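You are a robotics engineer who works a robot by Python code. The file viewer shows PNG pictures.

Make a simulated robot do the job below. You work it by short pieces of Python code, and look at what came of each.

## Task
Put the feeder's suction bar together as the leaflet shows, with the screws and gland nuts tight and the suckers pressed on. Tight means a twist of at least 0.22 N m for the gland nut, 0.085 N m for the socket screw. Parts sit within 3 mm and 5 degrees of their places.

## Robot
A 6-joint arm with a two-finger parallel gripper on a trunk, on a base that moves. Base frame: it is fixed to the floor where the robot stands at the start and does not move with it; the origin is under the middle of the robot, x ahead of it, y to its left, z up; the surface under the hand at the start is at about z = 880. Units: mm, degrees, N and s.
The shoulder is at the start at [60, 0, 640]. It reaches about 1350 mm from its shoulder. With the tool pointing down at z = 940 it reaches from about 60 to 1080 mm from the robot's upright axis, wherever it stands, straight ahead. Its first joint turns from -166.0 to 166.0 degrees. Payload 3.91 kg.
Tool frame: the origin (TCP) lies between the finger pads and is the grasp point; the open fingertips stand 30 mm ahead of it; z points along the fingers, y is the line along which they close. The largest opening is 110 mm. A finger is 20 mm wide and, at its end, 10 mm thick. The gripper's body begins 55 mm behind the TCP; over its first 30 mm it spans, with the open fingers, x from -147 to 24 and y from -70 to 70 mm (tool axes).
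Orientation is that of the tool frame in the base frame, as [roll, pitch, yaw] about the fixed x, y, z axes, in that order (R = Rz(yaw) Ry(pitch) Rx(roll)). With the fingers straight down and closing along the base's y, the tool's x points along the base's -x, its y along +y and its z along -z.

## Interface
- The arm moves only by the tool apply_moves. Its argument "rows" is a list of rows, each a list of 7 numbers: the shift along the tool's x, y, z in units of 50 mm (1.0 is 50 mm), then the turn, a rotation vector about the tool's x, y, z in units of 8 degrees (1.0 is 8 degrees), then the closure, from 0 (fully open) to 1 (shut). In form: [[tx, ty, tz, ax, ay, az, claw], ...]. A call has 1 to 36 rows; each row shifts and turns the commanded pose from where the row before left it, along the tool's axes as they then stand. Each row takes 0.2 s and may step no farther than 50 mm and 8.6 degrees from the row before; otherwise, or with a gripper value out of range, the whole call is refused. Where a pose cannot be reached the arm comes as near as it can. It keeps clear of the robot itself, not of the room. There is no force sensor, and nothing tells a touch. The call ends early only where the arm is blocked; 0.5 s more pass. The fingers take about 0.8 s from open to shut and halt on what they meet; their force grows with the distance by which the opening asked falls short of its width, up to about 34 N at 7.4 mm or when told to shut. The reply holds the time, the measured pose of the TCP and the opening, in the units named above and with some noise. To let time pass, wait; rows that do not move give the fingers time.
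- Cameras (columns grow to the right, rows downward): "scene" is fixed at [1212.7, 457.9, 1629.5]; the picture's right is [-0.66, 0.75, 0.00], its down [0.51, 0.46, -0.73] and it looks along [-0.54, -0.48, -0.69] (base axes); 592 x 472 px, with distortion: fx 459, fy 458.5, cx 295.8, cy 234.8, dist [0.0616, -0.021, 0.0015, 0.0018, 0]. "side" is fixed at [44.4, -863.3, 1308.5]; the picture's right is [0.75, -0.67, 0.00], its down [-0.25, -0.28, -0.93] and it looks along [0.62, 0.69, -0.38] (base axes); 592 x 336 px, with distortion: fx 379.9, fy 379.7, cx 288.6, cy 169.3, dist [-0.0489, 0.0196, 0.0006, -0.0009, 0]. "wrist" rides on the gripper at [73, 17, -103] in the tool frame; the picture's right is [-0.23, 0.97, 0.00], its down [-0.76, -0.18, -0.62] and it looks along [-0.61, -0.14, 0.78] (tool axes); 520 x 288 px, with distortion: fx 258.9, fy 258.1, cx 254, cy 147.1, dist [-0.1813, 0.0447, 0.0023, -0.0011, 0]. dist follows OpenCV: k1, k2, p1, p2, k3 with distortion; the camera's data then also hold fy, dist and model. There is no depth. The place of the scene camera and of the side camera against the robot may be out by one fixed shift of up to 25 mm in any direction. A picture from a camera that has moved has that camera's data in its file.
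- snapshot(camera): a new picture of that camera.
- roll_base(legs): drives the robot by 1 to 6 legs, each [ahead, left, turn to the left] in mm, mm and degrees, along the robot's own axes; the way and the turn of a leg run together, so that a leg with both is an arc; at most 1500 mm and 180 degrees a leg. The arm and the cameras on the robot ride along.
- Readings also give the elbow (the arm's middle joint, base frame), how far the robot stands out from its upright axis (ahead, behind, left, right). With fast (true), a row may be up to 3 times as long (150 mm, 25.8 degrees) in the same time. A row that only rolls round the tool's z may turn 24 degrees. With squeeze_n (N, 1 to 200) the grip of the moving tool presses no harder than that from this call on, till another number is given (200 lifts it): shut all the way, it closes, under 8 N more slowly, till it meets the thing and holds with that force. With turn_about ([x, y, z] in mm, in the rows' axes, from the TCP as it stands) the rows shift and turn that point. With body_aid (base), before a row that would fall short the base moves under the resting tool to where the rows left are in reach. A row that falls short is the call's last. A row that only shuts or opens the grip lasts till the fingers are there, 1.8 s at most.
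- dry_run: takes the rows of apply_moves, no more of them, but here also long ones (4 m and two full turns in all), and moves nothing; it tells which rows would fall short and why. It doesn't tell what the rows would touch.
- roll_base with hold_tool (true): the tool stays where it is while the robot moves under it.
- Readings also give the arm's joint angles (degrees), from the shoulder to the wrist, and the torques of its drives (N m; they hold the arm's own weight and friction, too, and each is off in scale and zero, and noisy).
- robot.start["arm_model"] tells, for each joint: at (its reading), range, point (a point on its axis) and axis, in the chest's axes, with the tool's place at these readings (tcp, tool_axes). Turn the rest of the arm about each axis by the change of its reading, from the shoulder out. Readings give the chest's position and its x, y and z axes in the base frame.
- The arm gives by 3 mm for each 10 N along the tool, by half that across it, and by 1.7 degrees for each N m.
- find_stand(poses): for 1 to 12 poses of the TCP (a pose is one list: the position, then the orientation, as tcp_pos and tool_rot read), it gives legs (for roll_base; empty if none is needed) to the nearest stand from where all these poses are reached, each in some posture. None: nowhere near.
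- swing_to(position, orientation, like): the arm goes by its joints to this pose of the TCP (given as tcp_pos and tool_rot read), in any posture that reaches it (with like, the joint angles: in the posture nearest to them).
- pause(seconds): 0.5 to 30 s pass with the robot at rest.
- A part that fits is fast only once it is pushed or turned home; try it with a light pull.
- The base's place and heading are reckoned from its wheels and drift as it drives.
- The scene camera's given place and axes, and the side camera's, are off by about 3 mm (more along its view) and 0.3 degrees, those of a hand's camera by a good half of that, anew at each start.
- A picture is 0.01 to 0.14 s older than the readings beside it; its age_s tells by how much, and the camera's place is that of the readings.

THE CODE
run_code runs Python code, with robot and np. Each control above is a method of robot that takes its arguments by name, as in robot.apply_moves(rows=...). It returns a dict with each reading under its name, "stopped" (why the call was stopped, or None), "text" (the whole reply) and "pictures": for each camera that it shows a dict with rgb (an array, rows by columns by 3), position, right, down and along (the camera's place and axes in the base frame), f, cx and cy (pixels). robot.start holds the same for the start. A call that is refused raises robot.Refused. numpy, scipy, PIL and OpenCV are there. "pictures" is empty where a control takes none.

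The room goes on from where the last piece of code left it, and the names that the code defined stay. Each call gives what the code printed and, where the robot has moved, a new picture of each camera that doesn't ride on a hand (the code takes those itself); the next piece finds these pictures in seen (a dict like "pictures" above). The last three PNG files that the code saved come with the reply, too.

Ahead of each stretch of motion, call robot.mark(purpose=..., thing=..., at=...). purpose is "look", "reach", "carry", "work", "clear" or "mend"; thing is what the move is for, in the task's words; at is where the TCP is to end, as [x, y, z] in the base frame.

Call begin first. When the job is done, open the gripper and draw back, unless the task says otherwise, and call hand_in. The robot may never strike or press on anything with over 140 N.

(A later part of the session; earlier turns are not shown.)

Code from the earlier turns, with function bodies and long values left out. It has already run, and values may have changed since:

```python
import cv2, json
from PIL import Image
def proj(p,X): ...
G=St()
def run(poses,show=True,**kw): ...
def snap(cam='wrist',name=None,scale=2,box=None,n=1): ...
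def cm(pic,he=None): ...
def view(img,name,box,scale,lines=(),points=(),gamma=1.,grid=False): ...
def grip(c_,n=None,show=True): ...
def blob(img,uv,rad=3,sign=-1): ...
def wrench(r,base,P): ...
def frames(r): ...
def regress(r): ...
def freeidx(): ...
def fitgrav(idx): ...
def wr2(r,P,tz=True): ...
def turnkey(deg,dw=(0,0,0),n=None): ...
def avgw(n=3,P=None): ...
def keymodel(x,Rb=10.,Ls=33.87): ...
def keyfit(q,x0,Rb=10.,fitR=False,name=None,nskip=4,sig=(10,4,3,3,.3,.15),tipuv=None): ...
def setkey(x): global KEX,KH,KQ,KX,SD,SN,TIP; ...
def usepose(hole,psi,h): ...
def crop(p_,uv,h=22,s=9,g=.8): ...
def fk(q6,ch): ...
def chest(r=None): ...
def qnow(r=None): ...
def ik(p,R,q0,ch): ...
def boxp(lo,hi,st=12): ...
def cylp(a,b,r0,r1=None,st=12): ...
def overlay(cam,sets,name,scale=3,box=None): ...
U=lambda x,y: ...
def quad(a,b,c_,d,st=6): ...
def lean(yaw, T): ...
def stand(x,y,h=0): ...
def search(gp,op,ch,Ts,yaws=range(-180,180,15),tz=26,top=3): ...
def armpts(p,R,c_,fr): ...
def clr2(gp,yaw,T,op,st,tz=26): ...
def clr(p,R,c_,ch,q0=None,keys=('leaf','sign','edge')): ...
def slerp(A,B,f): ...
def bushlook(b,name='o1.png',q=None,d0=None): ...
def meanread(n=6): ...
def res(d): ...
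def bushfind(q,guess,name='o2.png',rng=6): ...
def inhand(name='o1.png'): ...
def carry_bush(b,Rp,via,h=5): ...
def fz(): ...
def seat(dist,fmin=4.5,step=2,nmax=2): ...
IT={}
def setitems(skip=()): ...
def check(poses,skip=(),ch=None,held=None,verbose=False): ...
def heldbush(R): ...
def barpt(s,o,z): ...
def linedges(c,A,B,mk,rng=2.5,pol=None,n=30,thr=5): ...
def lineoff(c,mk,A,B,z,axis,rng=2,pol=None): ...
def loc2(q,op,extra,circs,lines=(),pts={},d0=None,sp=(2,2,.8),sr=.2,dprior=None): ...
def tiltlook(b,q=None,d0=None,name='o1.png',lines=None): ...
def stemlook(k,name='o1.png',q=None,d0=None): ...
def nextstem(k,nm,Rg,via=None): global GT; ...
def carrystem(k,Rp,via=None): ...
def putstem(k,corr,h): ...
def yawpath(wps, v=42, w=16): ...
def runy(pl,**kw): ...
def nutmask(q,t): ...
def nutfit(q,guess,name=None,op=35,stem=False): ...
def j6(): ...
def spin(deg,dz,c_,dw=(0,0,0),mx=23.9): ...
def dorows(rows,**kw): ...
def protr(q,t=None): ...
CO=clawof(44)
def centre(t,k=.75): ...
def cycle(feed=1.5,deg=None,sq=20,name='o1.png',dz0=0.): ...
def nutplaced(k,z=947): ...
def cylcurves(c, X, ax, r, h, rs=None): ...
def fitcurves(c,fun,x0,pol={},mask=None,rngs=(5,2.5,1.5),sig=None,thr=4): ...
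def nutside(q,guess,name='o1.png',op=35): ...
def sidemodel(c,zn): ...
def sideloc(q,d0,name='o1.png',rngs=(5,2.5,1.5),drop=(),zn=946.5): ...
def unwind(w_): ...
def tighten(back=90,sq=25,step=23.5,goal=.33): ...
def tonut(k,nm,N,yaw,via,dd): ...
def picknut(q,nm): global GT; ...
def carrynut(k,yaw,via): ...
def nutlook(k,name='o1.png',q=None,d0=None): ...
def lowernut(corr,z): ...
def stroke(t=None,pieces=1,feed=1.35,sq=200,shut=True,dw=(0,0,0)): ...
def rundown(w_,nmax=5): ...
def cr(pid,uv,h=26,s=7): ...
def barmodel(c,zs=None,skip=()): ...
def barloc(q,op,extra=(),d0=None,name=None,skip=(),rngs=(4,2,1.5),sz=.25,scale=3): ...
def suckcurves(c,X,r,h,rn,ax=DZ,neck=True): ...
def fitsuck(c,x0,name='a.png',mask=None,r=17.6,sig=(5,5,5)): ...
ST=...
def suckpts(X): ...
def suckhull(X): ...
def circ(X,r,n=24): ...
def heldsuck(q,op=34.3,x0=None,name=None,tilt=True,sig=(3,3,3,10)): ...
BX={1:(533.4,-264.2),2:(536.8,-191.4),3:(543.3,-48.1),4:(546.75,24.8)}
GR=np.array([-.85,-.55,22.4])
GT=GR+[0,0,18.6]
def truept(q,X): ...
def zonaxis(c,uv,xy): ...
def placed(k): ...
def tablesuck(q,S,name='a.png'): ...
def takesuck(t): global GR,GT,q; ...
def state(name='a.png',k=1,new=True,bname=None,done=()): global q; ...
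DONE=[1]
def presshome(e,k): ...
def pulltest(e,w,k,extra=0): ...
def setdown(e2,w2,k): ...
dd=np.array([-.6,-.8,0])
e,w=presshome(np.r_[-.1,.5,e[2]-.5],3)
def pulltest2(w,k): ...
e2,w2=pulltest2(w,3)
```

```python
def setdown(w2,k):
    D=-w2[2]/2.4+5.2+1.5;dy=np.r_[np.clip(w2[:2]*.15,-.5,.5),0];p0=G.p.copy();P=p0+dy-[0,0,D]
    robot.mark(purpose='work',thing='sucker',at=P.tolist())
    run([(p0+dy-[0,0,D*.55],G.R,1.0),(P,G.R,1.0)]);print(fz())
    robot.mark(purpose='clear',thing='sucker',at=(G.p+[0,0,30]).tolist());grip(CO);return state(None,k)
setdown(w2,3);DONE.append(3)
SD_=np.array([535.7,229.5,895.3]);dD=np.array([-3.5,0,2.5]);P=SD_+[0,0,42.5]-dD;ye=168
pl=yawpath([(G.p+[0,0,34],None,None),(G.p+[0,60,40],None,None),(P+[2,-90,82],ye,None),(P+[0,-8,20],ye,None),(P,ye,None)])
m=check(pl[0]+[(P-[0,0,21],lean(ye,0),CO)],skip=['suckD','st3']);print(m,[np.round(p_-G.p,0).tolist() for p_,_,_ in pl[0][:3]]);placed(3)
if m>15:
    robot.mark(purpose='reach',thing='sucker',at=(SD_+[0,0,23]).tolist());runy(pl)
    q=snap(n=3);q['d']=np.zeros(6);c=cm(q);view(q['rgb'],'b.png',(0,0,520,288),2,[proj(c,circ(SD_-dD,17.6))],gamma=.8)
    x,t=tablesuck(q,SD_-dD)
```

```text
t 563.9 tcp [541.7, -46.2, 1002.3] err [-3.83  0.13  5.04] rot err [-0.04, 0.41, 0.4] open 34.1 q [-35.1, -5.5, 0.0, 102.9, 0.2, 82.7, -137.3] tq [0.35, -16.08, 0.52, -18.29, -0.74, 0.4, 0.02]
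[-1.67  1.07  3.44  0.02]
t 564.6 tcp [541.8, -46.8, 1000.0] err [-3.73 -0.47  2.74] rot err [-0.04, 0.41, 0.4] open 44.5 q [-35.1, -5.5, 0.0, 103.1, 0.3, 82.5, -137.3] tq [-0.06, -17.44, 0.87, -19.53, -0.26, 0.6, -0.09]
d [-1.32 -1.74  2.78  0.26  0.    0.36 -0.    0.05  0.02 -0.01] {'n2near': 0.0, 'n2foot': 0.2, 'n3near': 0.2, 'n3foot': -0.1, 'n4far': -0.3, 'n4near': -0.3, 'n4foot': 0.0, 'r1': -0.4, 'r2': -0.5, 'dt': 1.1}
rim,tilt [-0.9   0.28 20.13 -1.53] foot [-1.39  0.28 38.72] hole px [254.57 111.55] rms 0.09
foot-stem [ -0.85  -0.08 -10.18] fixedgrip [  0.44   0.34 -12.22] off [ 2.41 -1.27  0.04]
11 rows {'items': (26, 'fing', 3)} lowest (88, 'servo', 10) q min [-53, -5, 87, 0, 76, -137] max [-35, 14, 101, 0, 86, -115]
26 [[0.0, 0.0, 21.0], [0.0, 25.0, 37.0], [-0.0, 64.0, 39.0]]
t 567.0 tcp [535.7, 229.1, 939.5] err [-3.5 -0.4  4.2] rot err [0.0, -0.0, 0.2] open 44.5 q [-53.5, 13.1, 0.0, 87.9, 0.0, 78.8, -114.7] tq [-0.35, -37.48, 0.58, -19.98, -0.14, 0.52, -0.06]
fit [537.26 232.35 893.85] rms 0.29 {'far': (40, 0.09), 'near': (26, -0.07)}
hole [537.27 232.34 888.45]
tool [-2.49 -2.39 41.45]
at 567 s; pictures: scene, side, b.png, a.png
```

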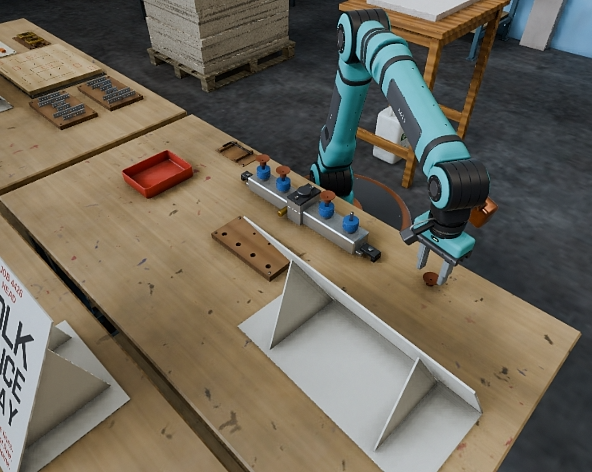

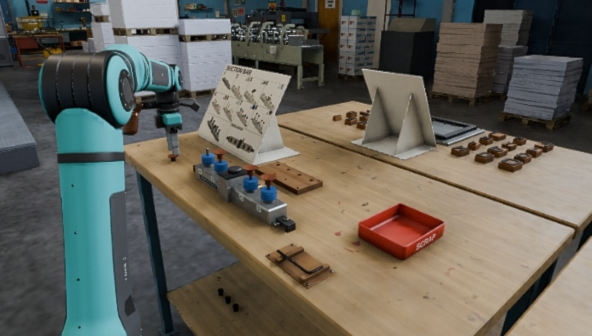

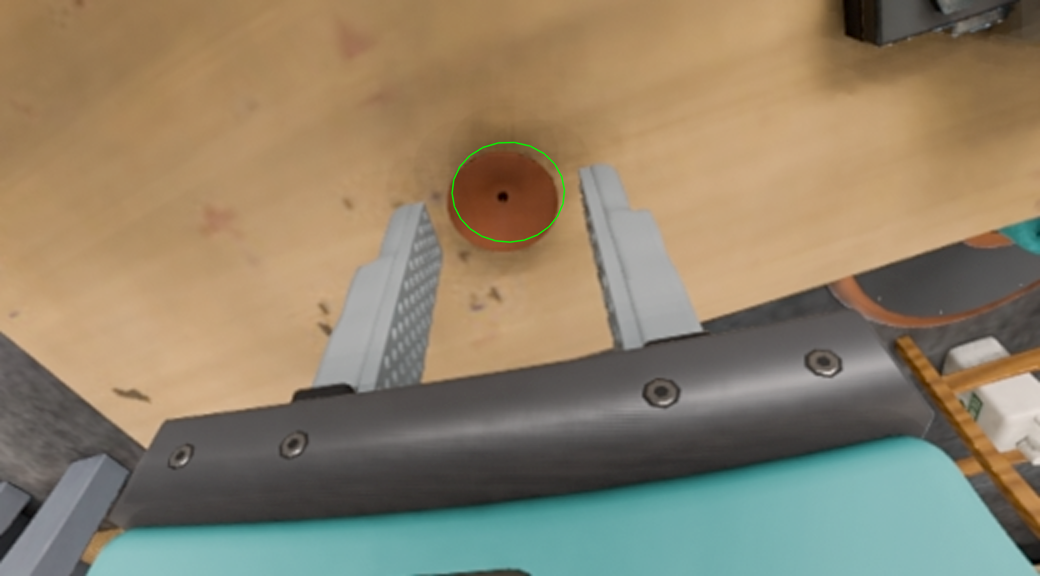

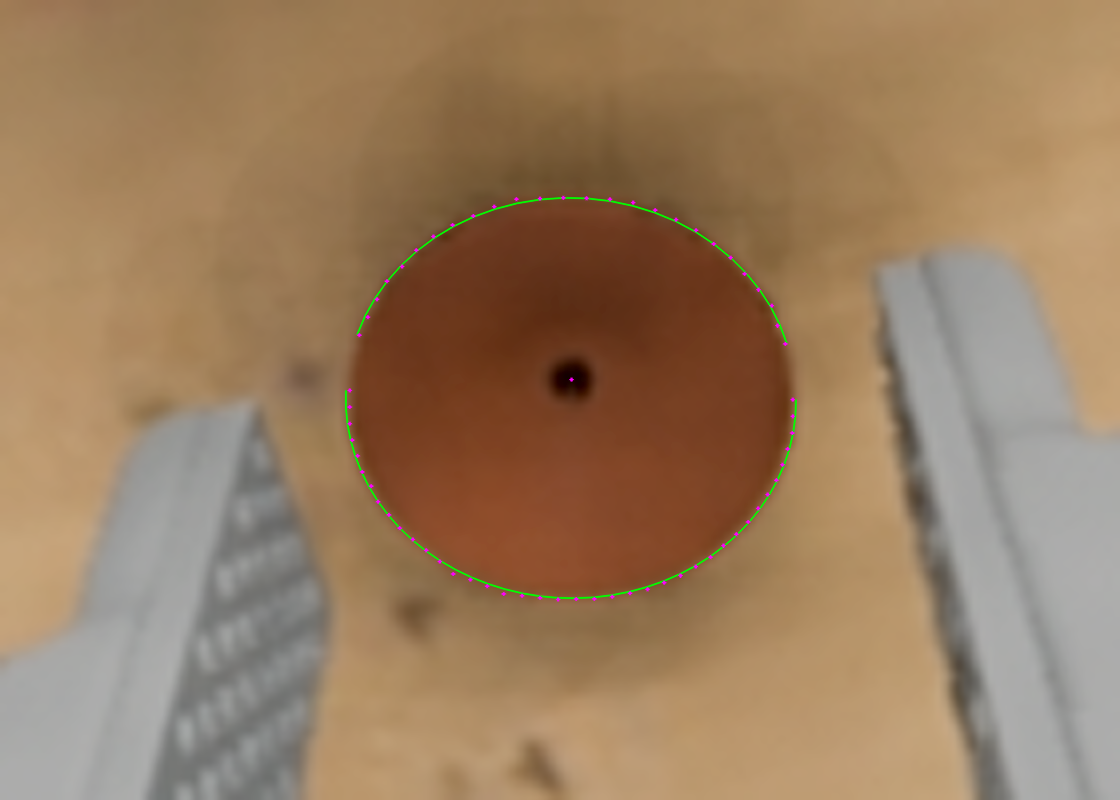

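```python
xs=takesuck(t);IT.pop('suckD',None)
ST[4]=np.array([546.5,24.7,970.8])
ye=172;P=ST[4]+[0,0,7]-lean(ye,0)@GT-np.array([-2.3,-1.6,2.6]);print(P)
pl=yawpath([(G.p+[0,-4,36],None,None),(G.p+[4,-70,105],170,None),(P+[-2,42,16],ye,None),(P,ye,None)])
m=check(pl[0],held=suckpts(GR),skip=['st4']);print(m)
if m>10 and 33<G.r['opening']<36 and abs(xs[3])<4:
    robot.mark(purpose='carry',thing='sucker',at=P.tolist());runy(pl);print(fz())
    OFF=np.array([2,-1.4,0]);e=state('a.png',4,True,'b.png')
```

```text
t 567.8 tcp [533.0, 231.9, 920.2] err [-4.15  0.03  3.95] rot err [-0.0, 0.0, 0.3] open 44.5 q [-53.7, 13.4, 0.0, 89.5, 0.0, 76.8, -114.5] tq [-0.93, -38.3, 0.46, -20.09, -0.14, 0.49, -0.05]
t 568.9 tcp [532.7, 232.0, 920.3] err [-4.45  0.13  4.05] rot err [-0.15, 0.24, 0.3] open 34.5 q [-53.7, 13.5, 0.0, 89.4, 0.1, 77.1, -114.5] tq [-0.8, -38.57, 0.5, -20.26, -0.21, 0.55, -0.01]
[ 0.07 -0.17 -0.13 -0.  ]
rim,tilt [ 0.32 -0.14 21.44 -0.84] foot [ 0.05 -0.14 40.04] hole px [253.44 109.03] rms 0.09
[ 548.9    26.09 1015.94]
8 rows {'items': (36, 'fing', 7), 'held': (28, '', 7)} lowest (111, 'servo', 0) q min [-53, -1, 86, 0, 79, -132] max [-40, 13, 97, 0, 86, -115]
28
t 571.0 tcp [545.2, 24.9, 1019.6] err [-3.7  -1.19  3.66] rot err [0.01, 0.1, 0.3] open 34.3 q [-40.7, -1.1, 0.0, 96.7, 0.1, 84.4, -131.6] tq [-0.55, -22.19, 0.8, -20.21, -0.26, 0.65, 0.04]
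[0.13 0.06 0.14 0.05]
d [-1.11 -1.84  3.39 -0.08  0.12  0.18 -0.    0.    0.03 -0.01] {'n3near': 0.0, 'n3foot': 0.1, 'n4near': 0.1, 'n4foot': -0.2, 'r1': -0.1, 'dt': 1.4}
rim,tilt [-0.31 -0.29 22.48 -0.71] foot [-0.54 -0.29 41.08] hole px [253.35 108.77] rms 0.09
foot-stem [ 0.27 -0.03  6.75] fixedgrip [ 1.1  -0.3   7.79] off [ 2.59 -0.65 -0.27]
at 571 s; pictures: scene, side, b.png, a.png
```

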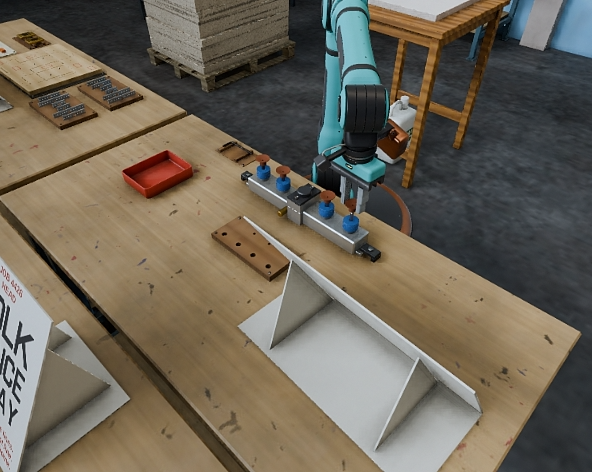

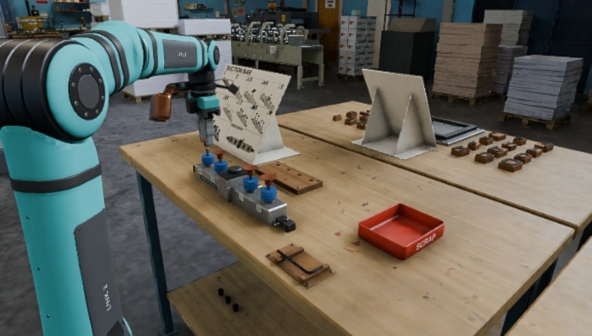

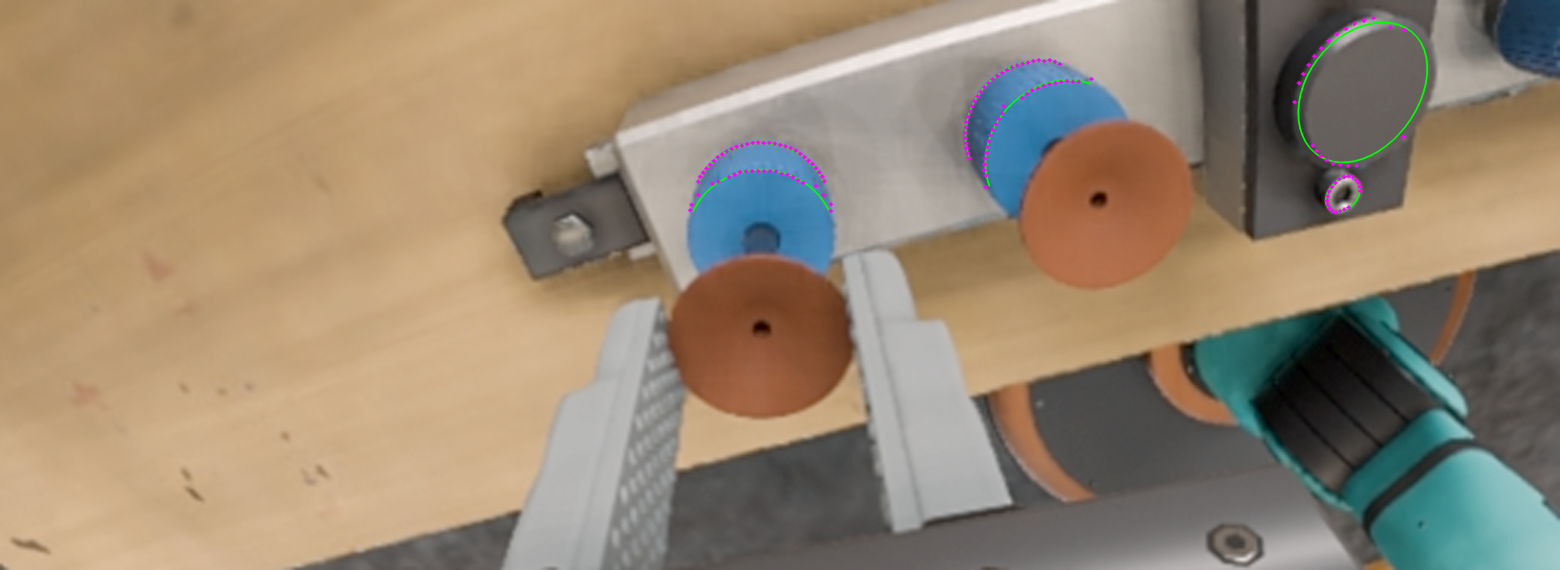

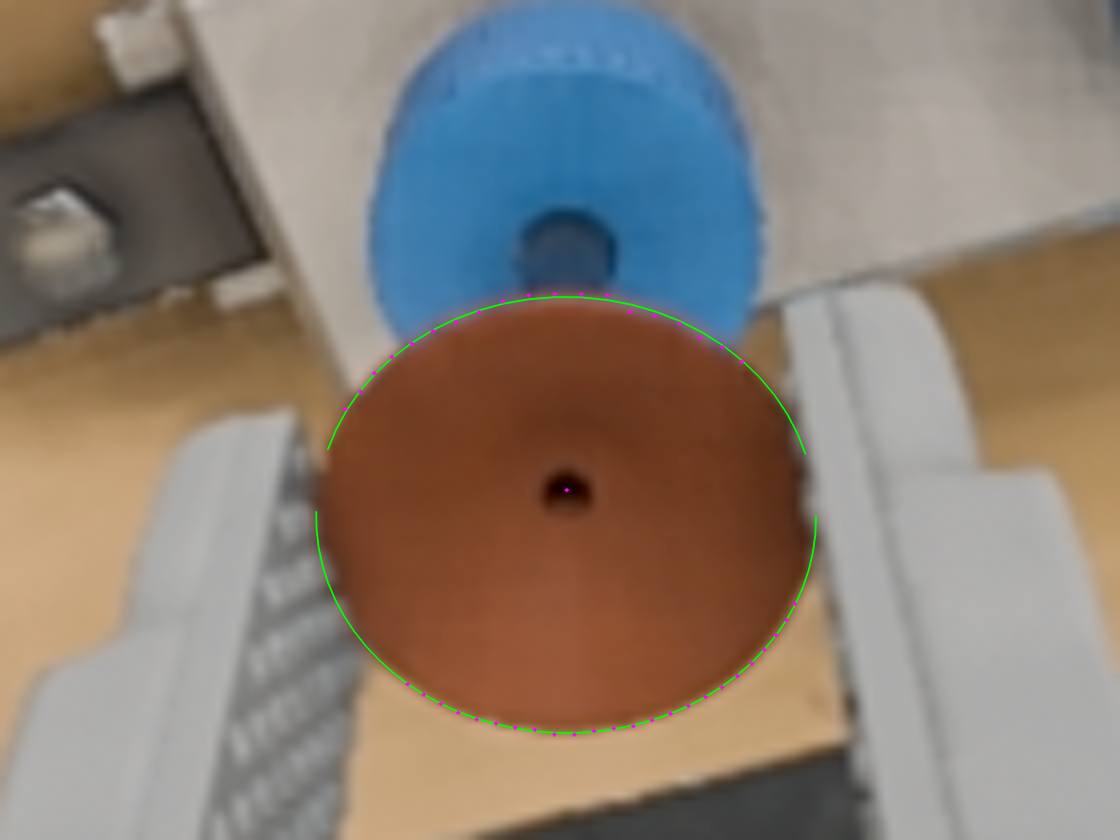

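```python
GR=np.array([-.55,-.3,22.8]);GT=GR+[0,0,18.6];e=truept(q,GT)-ST[4];print(e)
dd=np.array([-.7,0,0]);robot.mark(purpose='work',thing='sucker',at=(G.p+dd-[0,0,e[2]+10]).tolist())
run([(G.p+dd+[0,0,-(e[2]-2)],G.R,G.c),(G.p+dd+[0,0,-(e[2]+1)],G.R,G.c),(G.p+dd+[0,0,-(e[2]+4.5)],G.R,G.c)]);print(fz())
OFF=np.array([2.3,-.8,-.3]);e=state('a.png',4)
```

```text
[ 0.7  -0.13  7.13]
t 572.0 tcp [544.3, 25.3, 1009.6] err [-3.9  -0.79  5.29] rot err [-0.09, 0.11, 0.1] open 34.3 q [-40.8, -1.1, 0.0, 97.9, 0.0, 83.3, -131.3] tq [-1.07, -22.47, 0.81, -19.83, -0.26, 0.52, 0.0]
[-0.1  -0.29  0.56  0.01]
d [-1.31 -1.76  3.57 -0.12  0.15  0.1   0.    0.    0.03 -0.01] {'n3near': 0.1, 'n3foot': 0.1, 'n4near': 0.0, 'n4foot': -0.2, 'r1': -0.1, 'dt': 1.6}
rim,tilt [-0.42 -0.32 22.64 -0.89] foot [-0.71 -0.32 41.24] hole px [253.38 108.76] rms 0.09
foot-stem [-0.8   0.07 -4.86] fixedgrip [-0.21 -0.08 -4.32] off [ 2.6  -0.97 -1.72]
at 572 s; pictures: scene, side, a.png
```

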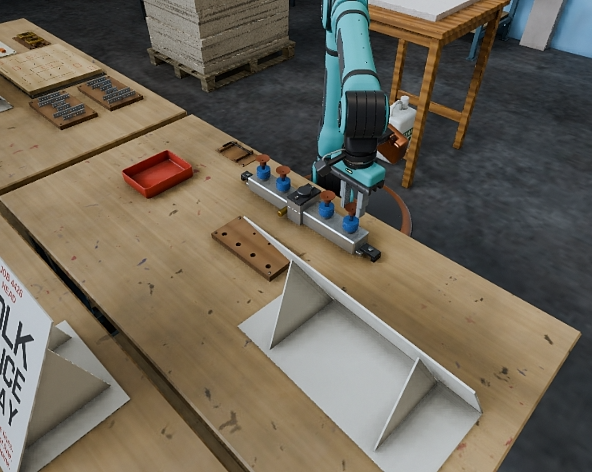

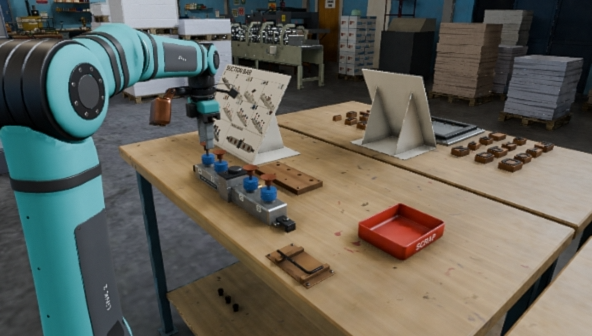

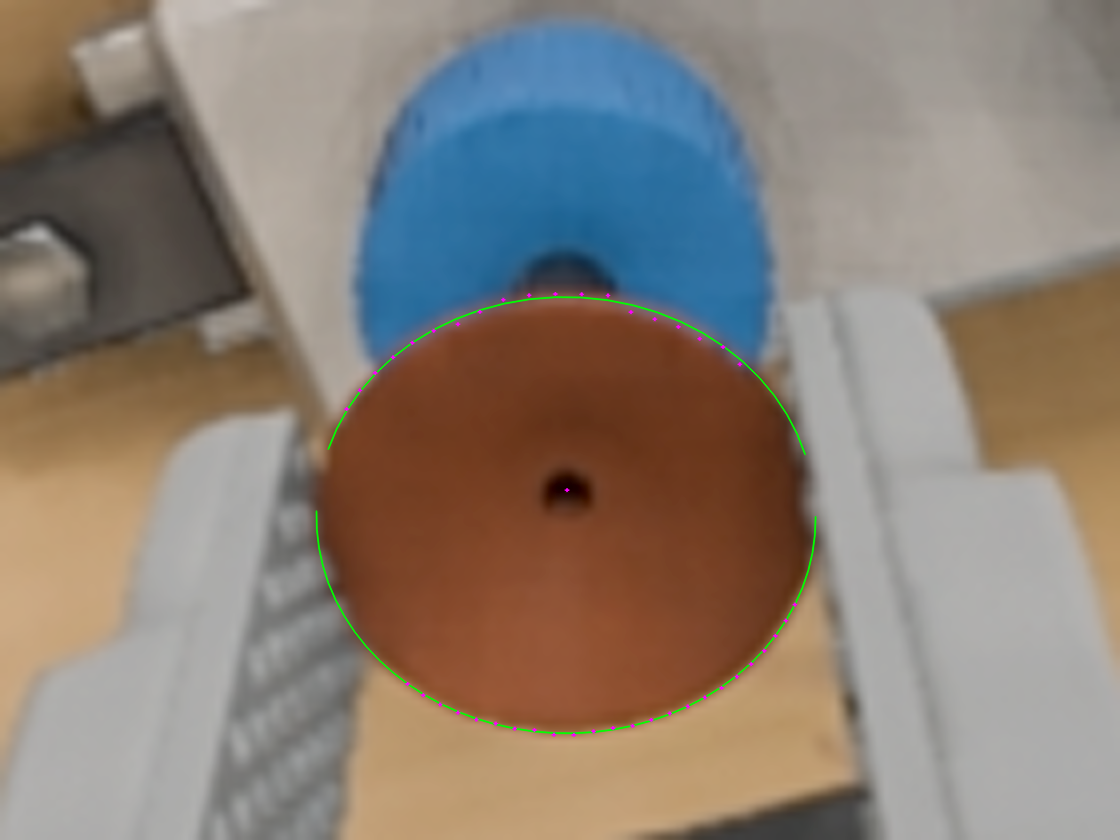

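```python
OFF=np.array([2.4,-.9,-1.2])
e,w=presshome(np.r_[-.1,.5,e[2]-.2],4)
if 14<w[2]<26 and e[2]<-9.3:
    e2,w2=pulltest2(w,4)
```

```text
t 573.0 tcp [543.7, 25.0, 1002.7] err [-4.5  -1.09 11.67] rot err [0.18, -0.13, 0.2] open 34.1 q [-40.8, -1.2, 0.0, 98.5, 0.0, 82.3, -131.3] tq [-0.49, -12.56, 0.77, -8.67, -0.08, 1.22, 0.0]
[ 2.02  1.05 19.11  0.01]
d [-1.48 -1.41  9.67  0.24  0.1   0.61 -0.    0.   -1.88 -0.01] {'n3near': 0.1, 'n3foot': -0.1, 'n4near': -0.1, 'n4foot': 0.1, 'r1': 0.2, 'dt': -0.2}
rim,tilt [-0.37 -0.3  22.83 -1.87] foot [-0.98 -0.3  41.42] hole px [253.38 108.59] rms 0.10
foot-stem [ -1.22   0.69 -12.22] fixedgrip [ -0.36   0.53 -11.5 ] off [ 3.03 -0.31 -2.  ]
t 574.1 tcp [544.5, 25.3, 1008.2] err [-4.11 -1.    2.06] rot err [-0.1, 0.01, 0.2] open 34.1 q [-40.8, -1.1, 0.0, 97.8, 0.0, 83.3, -131.4] tq [-0.32, -26.28, 1.11, -22.68, -0.22, 0.89, -0.06]
pull 15.110091550442286 [ 1.09  0.69 -5.23 -0.05] rose 5.5
d [-0.9  -1.64  0.22  0.22  0.6   0.49  0.    0.   -1.61 -0.01] {'n3near': -0.1, 'n3foot': -0.0, 'n4near': -0.1, 'n4foot': 0.0, 'r1': 0.2, 'dt': -0.3}
rim,tilt [-0.46 -0.33 22.93 -1.81] foot [-1.05 -0.33 41.52] hole px [253.38 108.53] rms 0.09
foot-stem [-0.67  0.69 -6.64] fixedgrip [ 0.27  0.49 -5.83] off [ 3.21 -0.64 -1.84]
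at 574 s; pictures: scene, side, a.png
```

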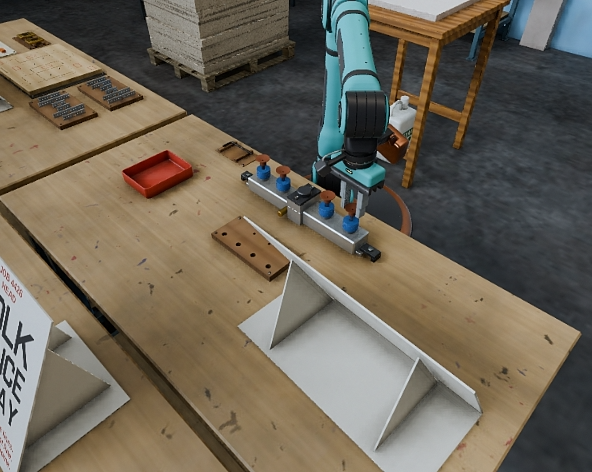

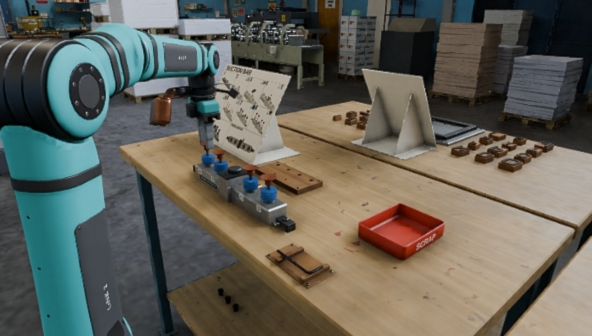

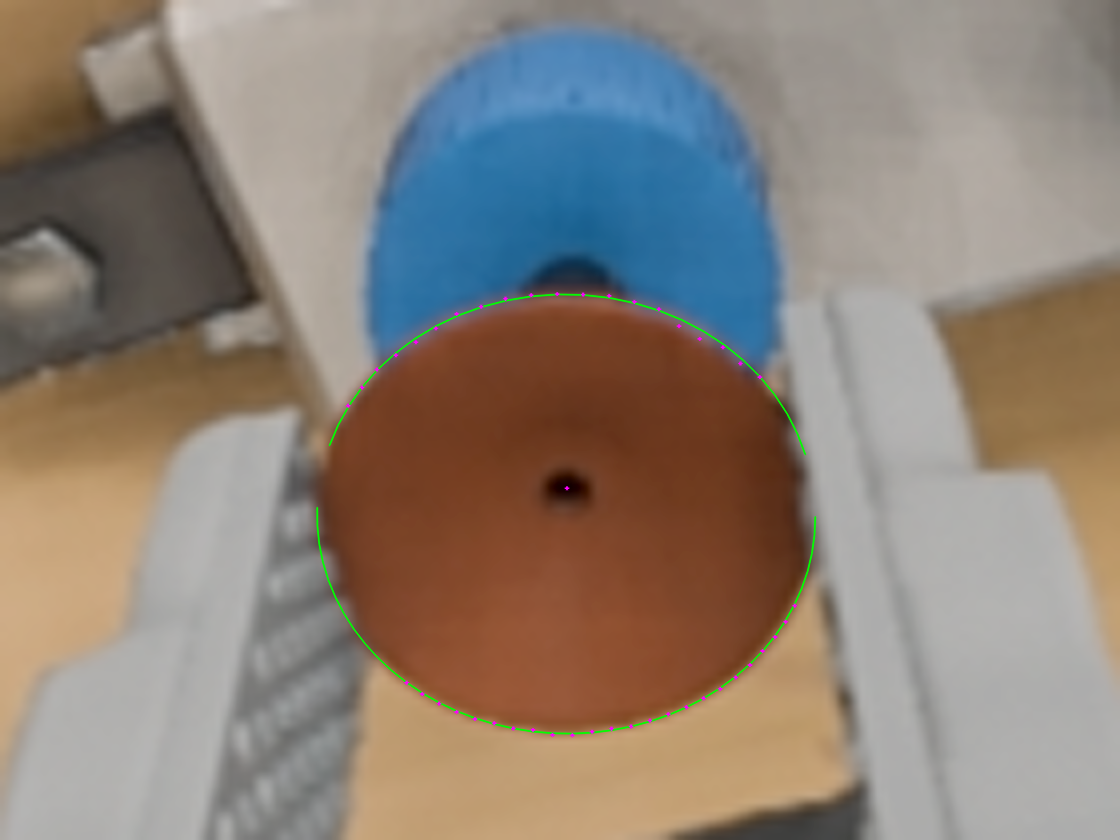

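```python
setdown(w2,4);DONE.append(4)
P=np.array([590,-100,1130.])
pl=yawpath([(G.p+[0,0,45],None,None),(G.p+[8,-25,85],None,.4),(P,172,0.)])
m=check(pl[0],skip=['st4']);print(m);placed(4)
if m>15:
    robot.mark(purpose='clear',thing='suction bar',at=P.tolist());runy(pl)
    q=snap(n=4);view(q['rgb'],'a.png',(0,0,520,288),3,gamma=.8)
    s1=snap('scene',n=4);s2=snap('side',n=4)
    view(s1['rgb'],'b.png',(200,120,420,290),6);view(s2['rgb'],'c.png',(170,130,350,290),6)
```

```text
t 574.8 tcp [545.6, 25.7, 1003.9] err [-3.17 -0.71  6.64] rot err [0.2, -0.03, 0.3] open 34.1 q [-40.7, -1.2, 0.0, 98.4, 0.1, 82.4, -131.5] tq [-0.81, -21.19, 0.72, -16.56, -0.19, 1.03, -0.04]
[ 1.64  0.97  4.91 -0.03]
t 575.6 tcp [545.0, 25.8, 1001.1] err [-3.77 -0.61  3.84] rot err [-0.16, 0.32, 0.2] open 43.9 q [-40.8, -1.0, 0.0, 98.5, 0.0, 82.8, -131.4] tq [-0.31, -22.48, 0.34, -20.17, -0.24, 0.65, -0.05]
d [-1.74 -2.29  2.33  0.11  0.66  0.57  0.    0.   -1.68 -0.02] {'n3near': -0.1, 'n3foot': -0.0, 'n4near': -0.0, 'n4foot': -0.1, 'r1': 0.1, 'dt': -0.2}
rim,tilt [ 0.02 -0.29 21.04 -1.91] foot [-0.6  -0.29 39.63] hole px [253.23 109.61] rms 0.10
foot-stem [ -0.93  -0.03 -11.53] fixedgrip [ -0.45  -0.14 -12.6 ] off [ 2.03 -1.68 -1.51]
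6 rows {'items': (26, 'fing', 0)} lowest (194, 'servo', 0) q min [-40, -3, 87, 0, 84, -145] max [-27, -1, 96, 0, 96, -132]
26
t 577.3 tcp [584.4, -101.0, 1131.9] err [-5.6 -1.   1.9] rot err [0.27, 0.47, 0.3] open 109.5 q [-27.7, -3.8, 0.0, 87.6, 0.5, 96.3, -144.7] tq [-1.09, -18.36, 0.97, -20.01, -0.23, 0.67, -0.01]
at 577 s; pictures: scene, side, a.png, b.png, c.png
```

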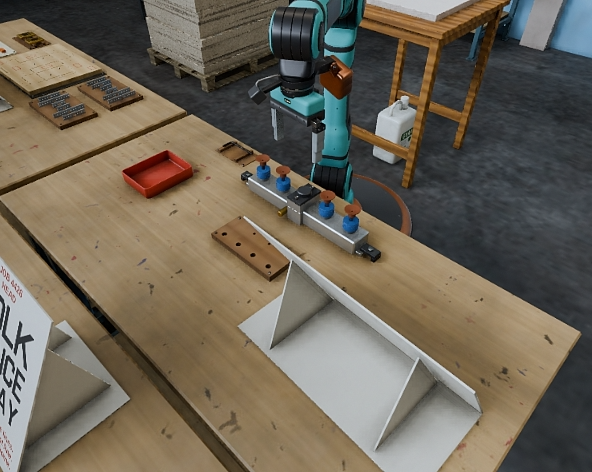

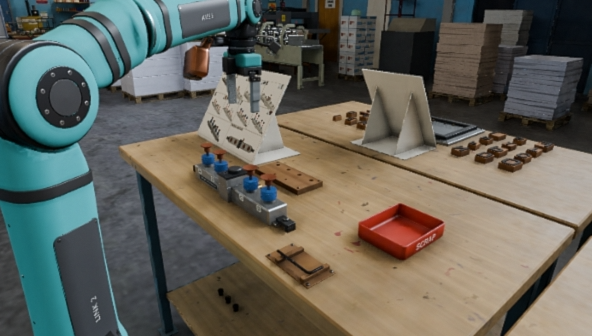

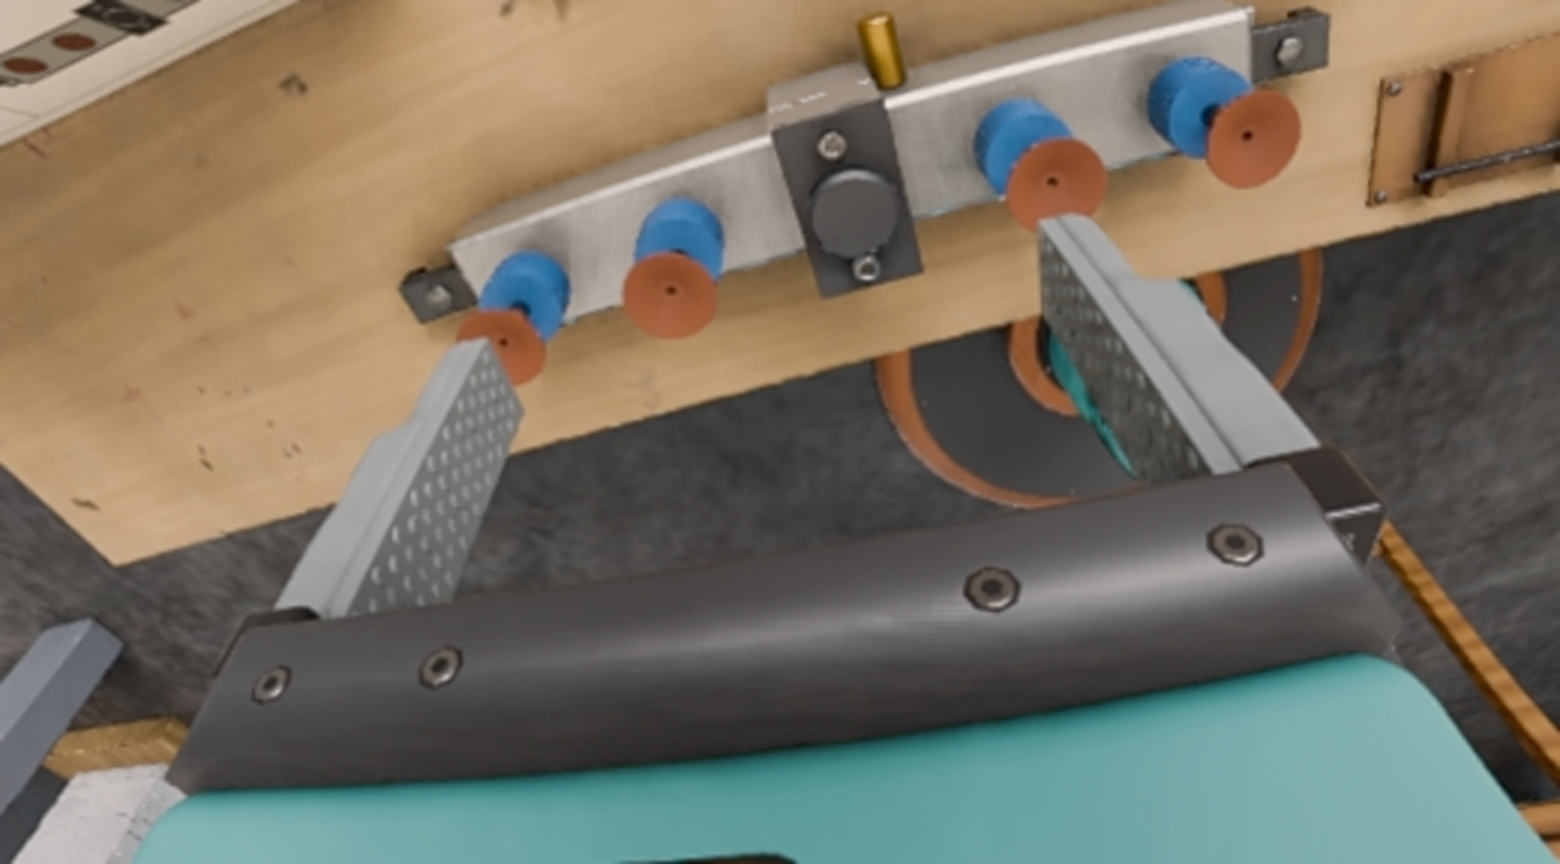

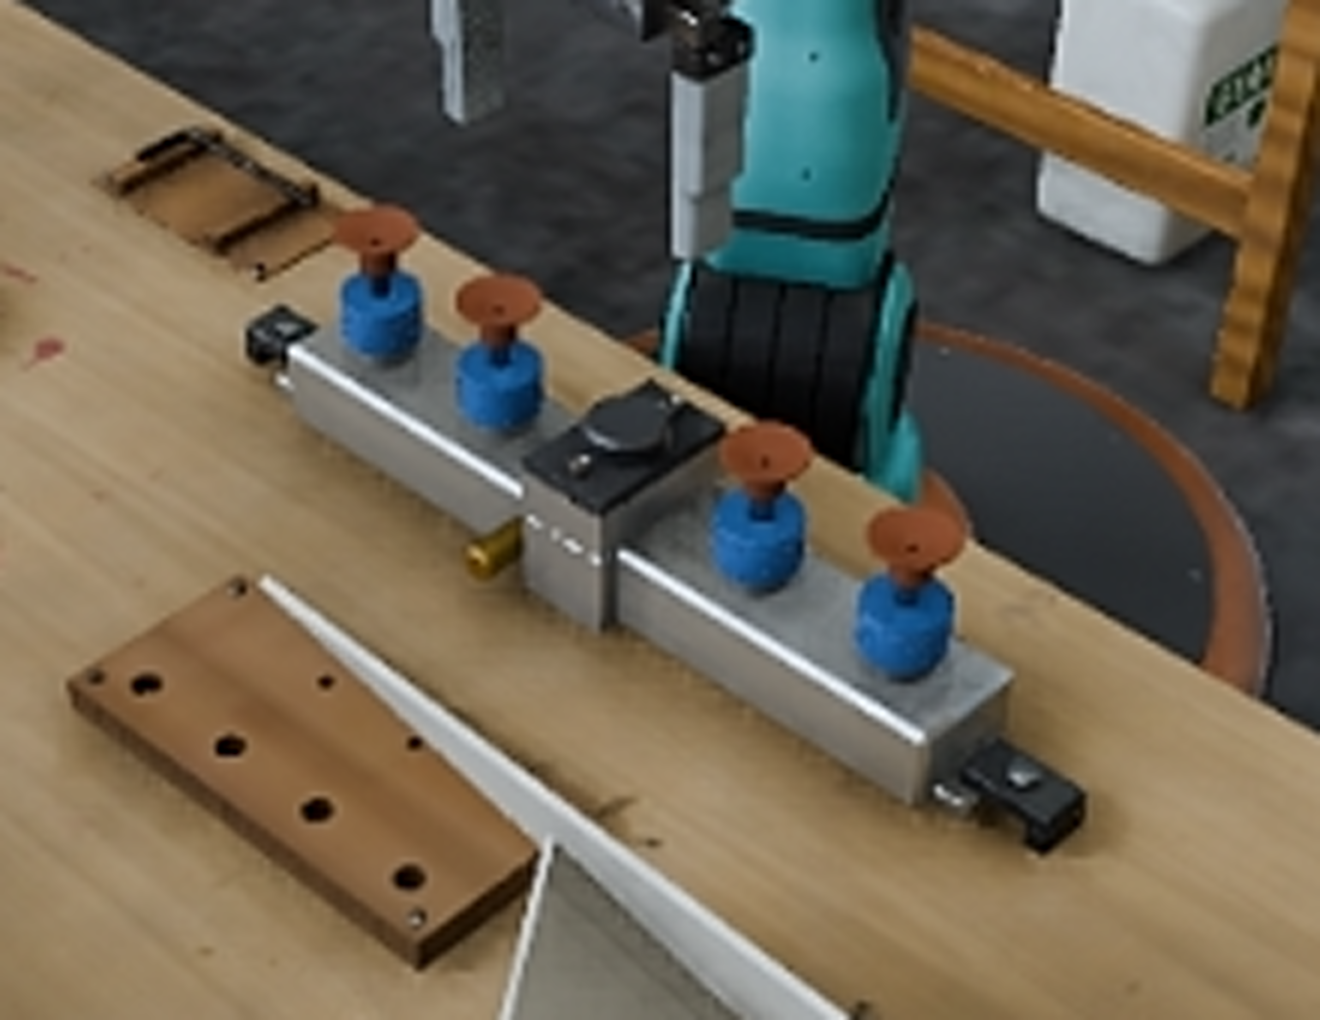

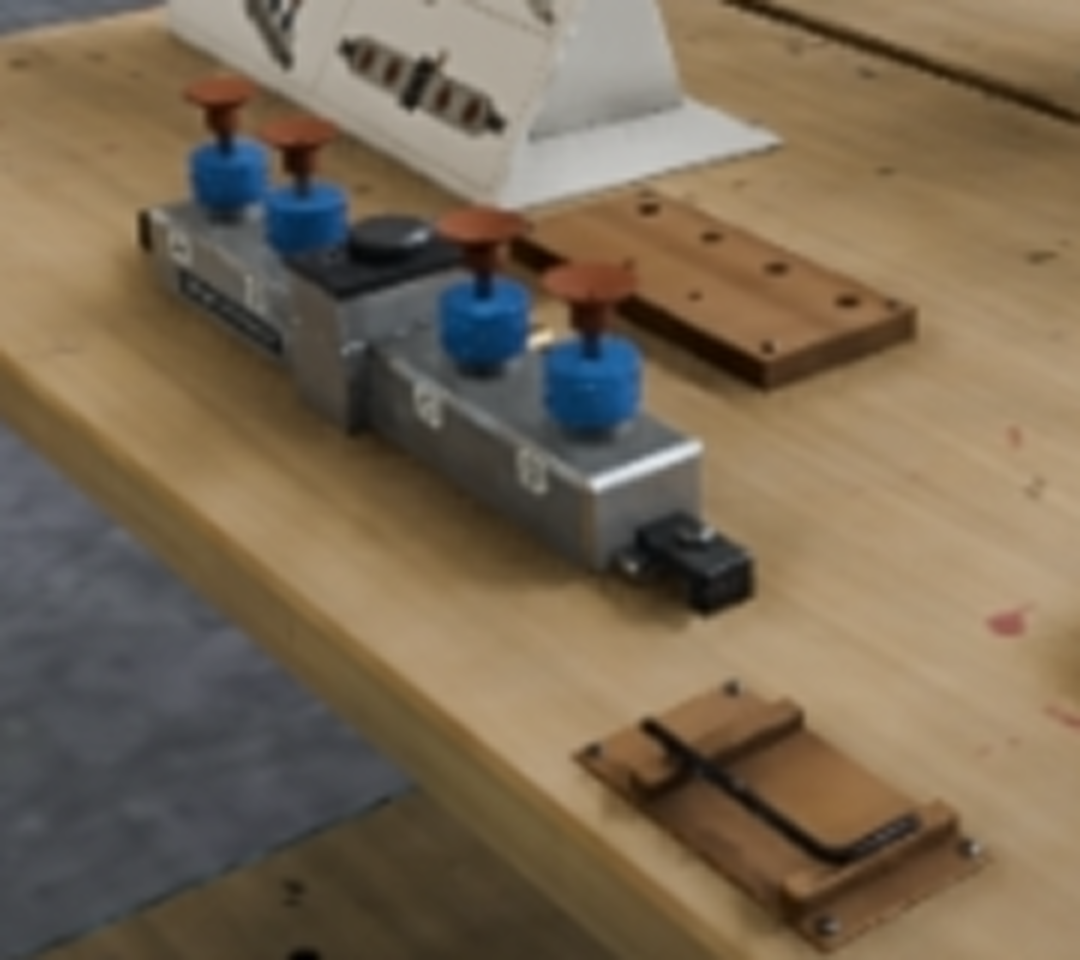

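```python
GR0=GR.copy();c=barloc(q,109.5,(),np.r_[-3.2,-2,1.5,0,.1,.4],'a.png',skip=('1far','2far','3far','4far'),sz=.1,rngs=(3,2,1.5))
for k in BX:
    uv=proj(c,np.r_[BX[k],974]);h=blob(q['rgb'],uv,2);X=zonaxis(c,h,BX[k]);print(k,'rim z %.1f'%(X[2]+5.4),'side off',np.round(X[:2]-BX[k],1))
S=robot.start['pictures']
Image.fromarray(np.hstack([cv2.resize(S['scene']['rgb'],None,fx=1.5,fy=1.5),cv2.resize(s1['rgb'],None,fx=1.5,fy=1.5)])).save('b.png')
Image.fromarray(np.hstack([cv2.resize(S['side']['rgb'],None,fx=1.5,fy=1.5),cv2.resize(s2['rgb'],None,fx=1.5,fy=1.5)])).save('c.png')
```

```text
d [-3.04 -1.26  2.32  0.18  0.16  0.49  0.01  0.01 -0.    0.  ] {'n1near': 0.1, 'n1foot': 0.0, 'n2near': 0.0, 'n2foot': -0.0, 'n3near': -0.1, 'n3foot': -0.1, 'n4near': 0.0, 'n4foot': -0.1, 'r1': -0.3, 'r2': -0.0, 'dt': 0.8}
1 rim z 980.0 side off [ 0.2 -0.2]
2 rim z 978.7 side off [ 0.1 -0.2]
3 rim z 980.0 side off [0.1 0.2]
4 rim z 979.3 side off [0.1 0. ]
at 577 s; pictures: a.png, b.png, c.png
```

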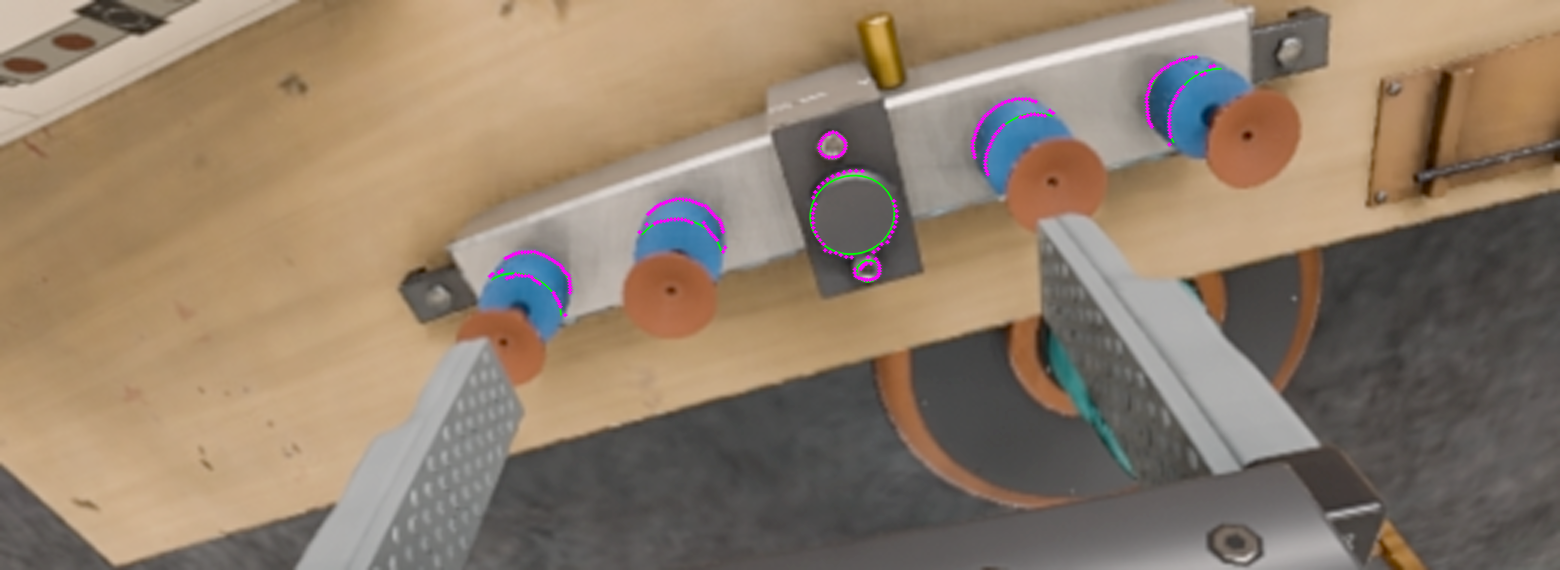

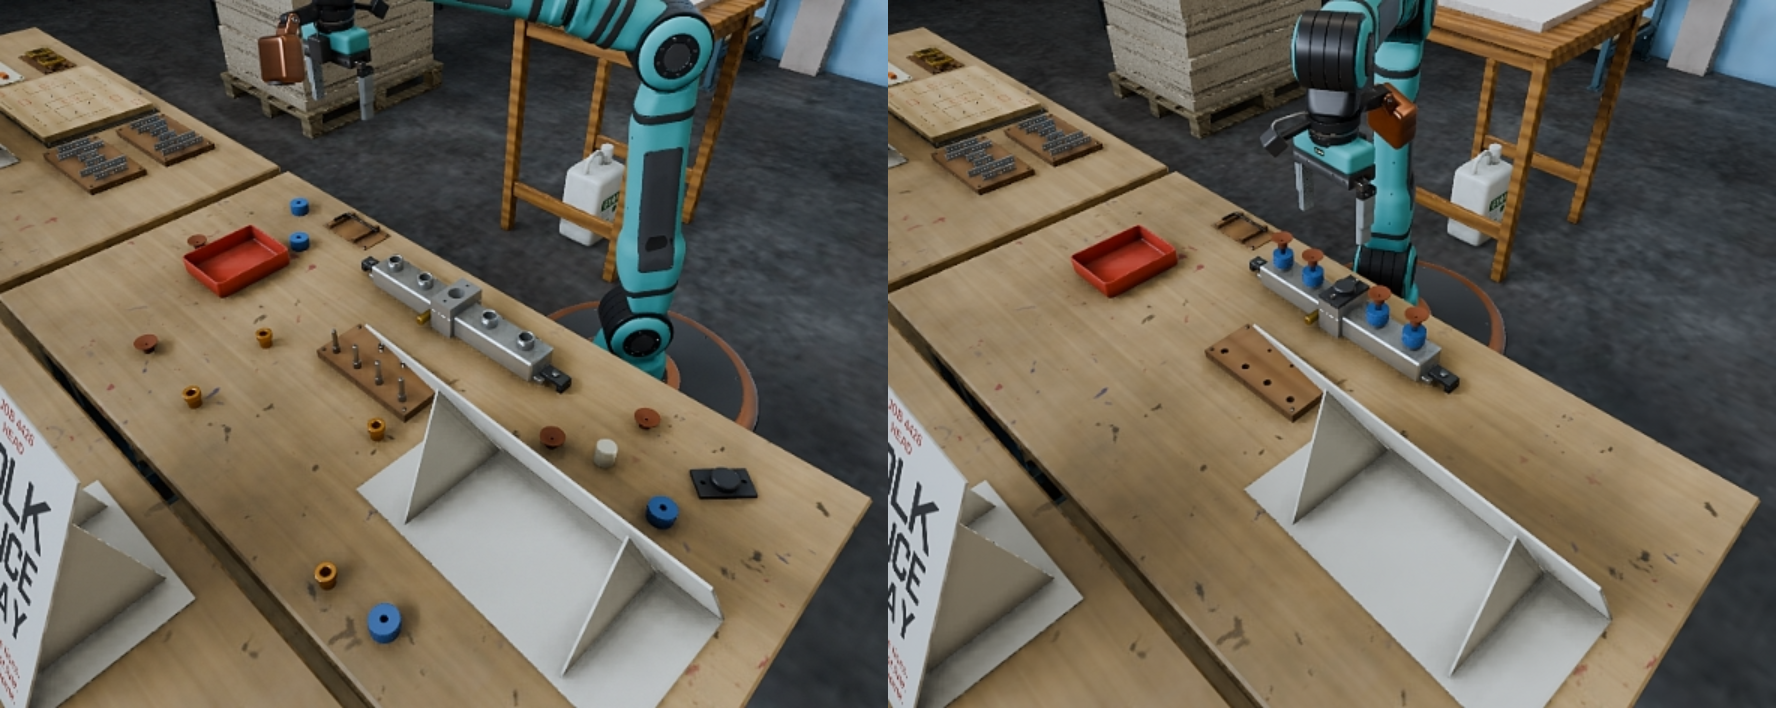

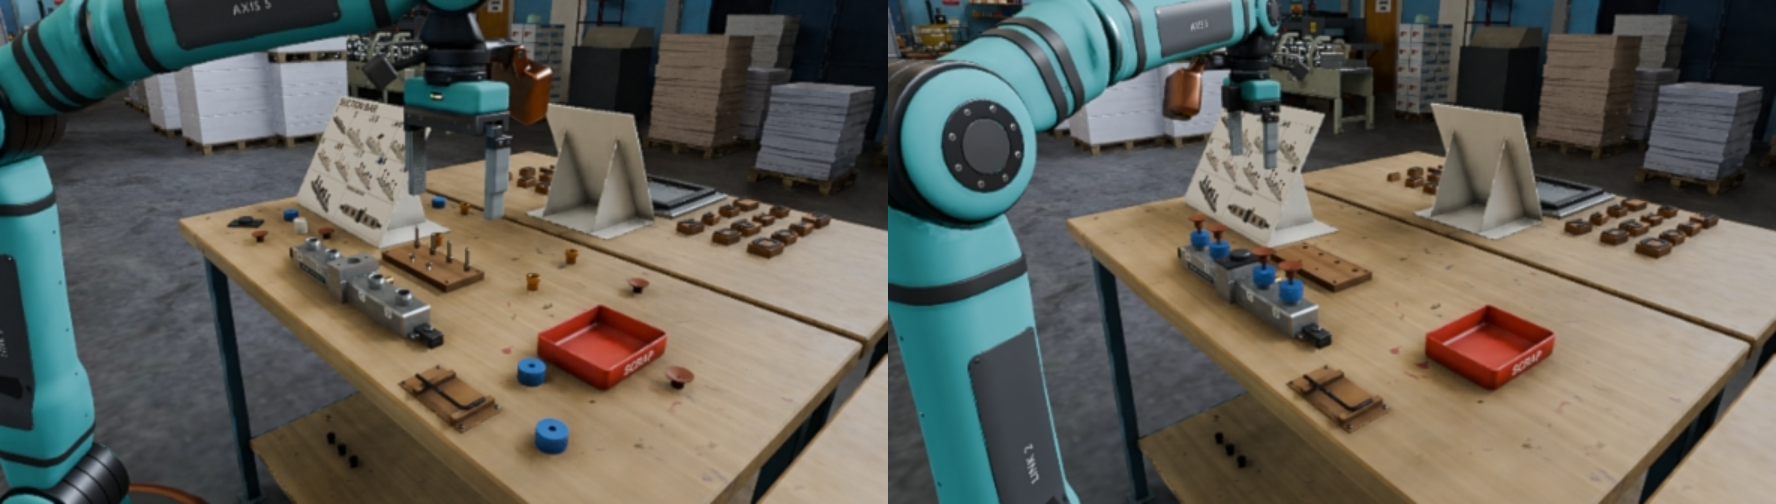

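Request:
hand_in()

```text
Handed in.
```

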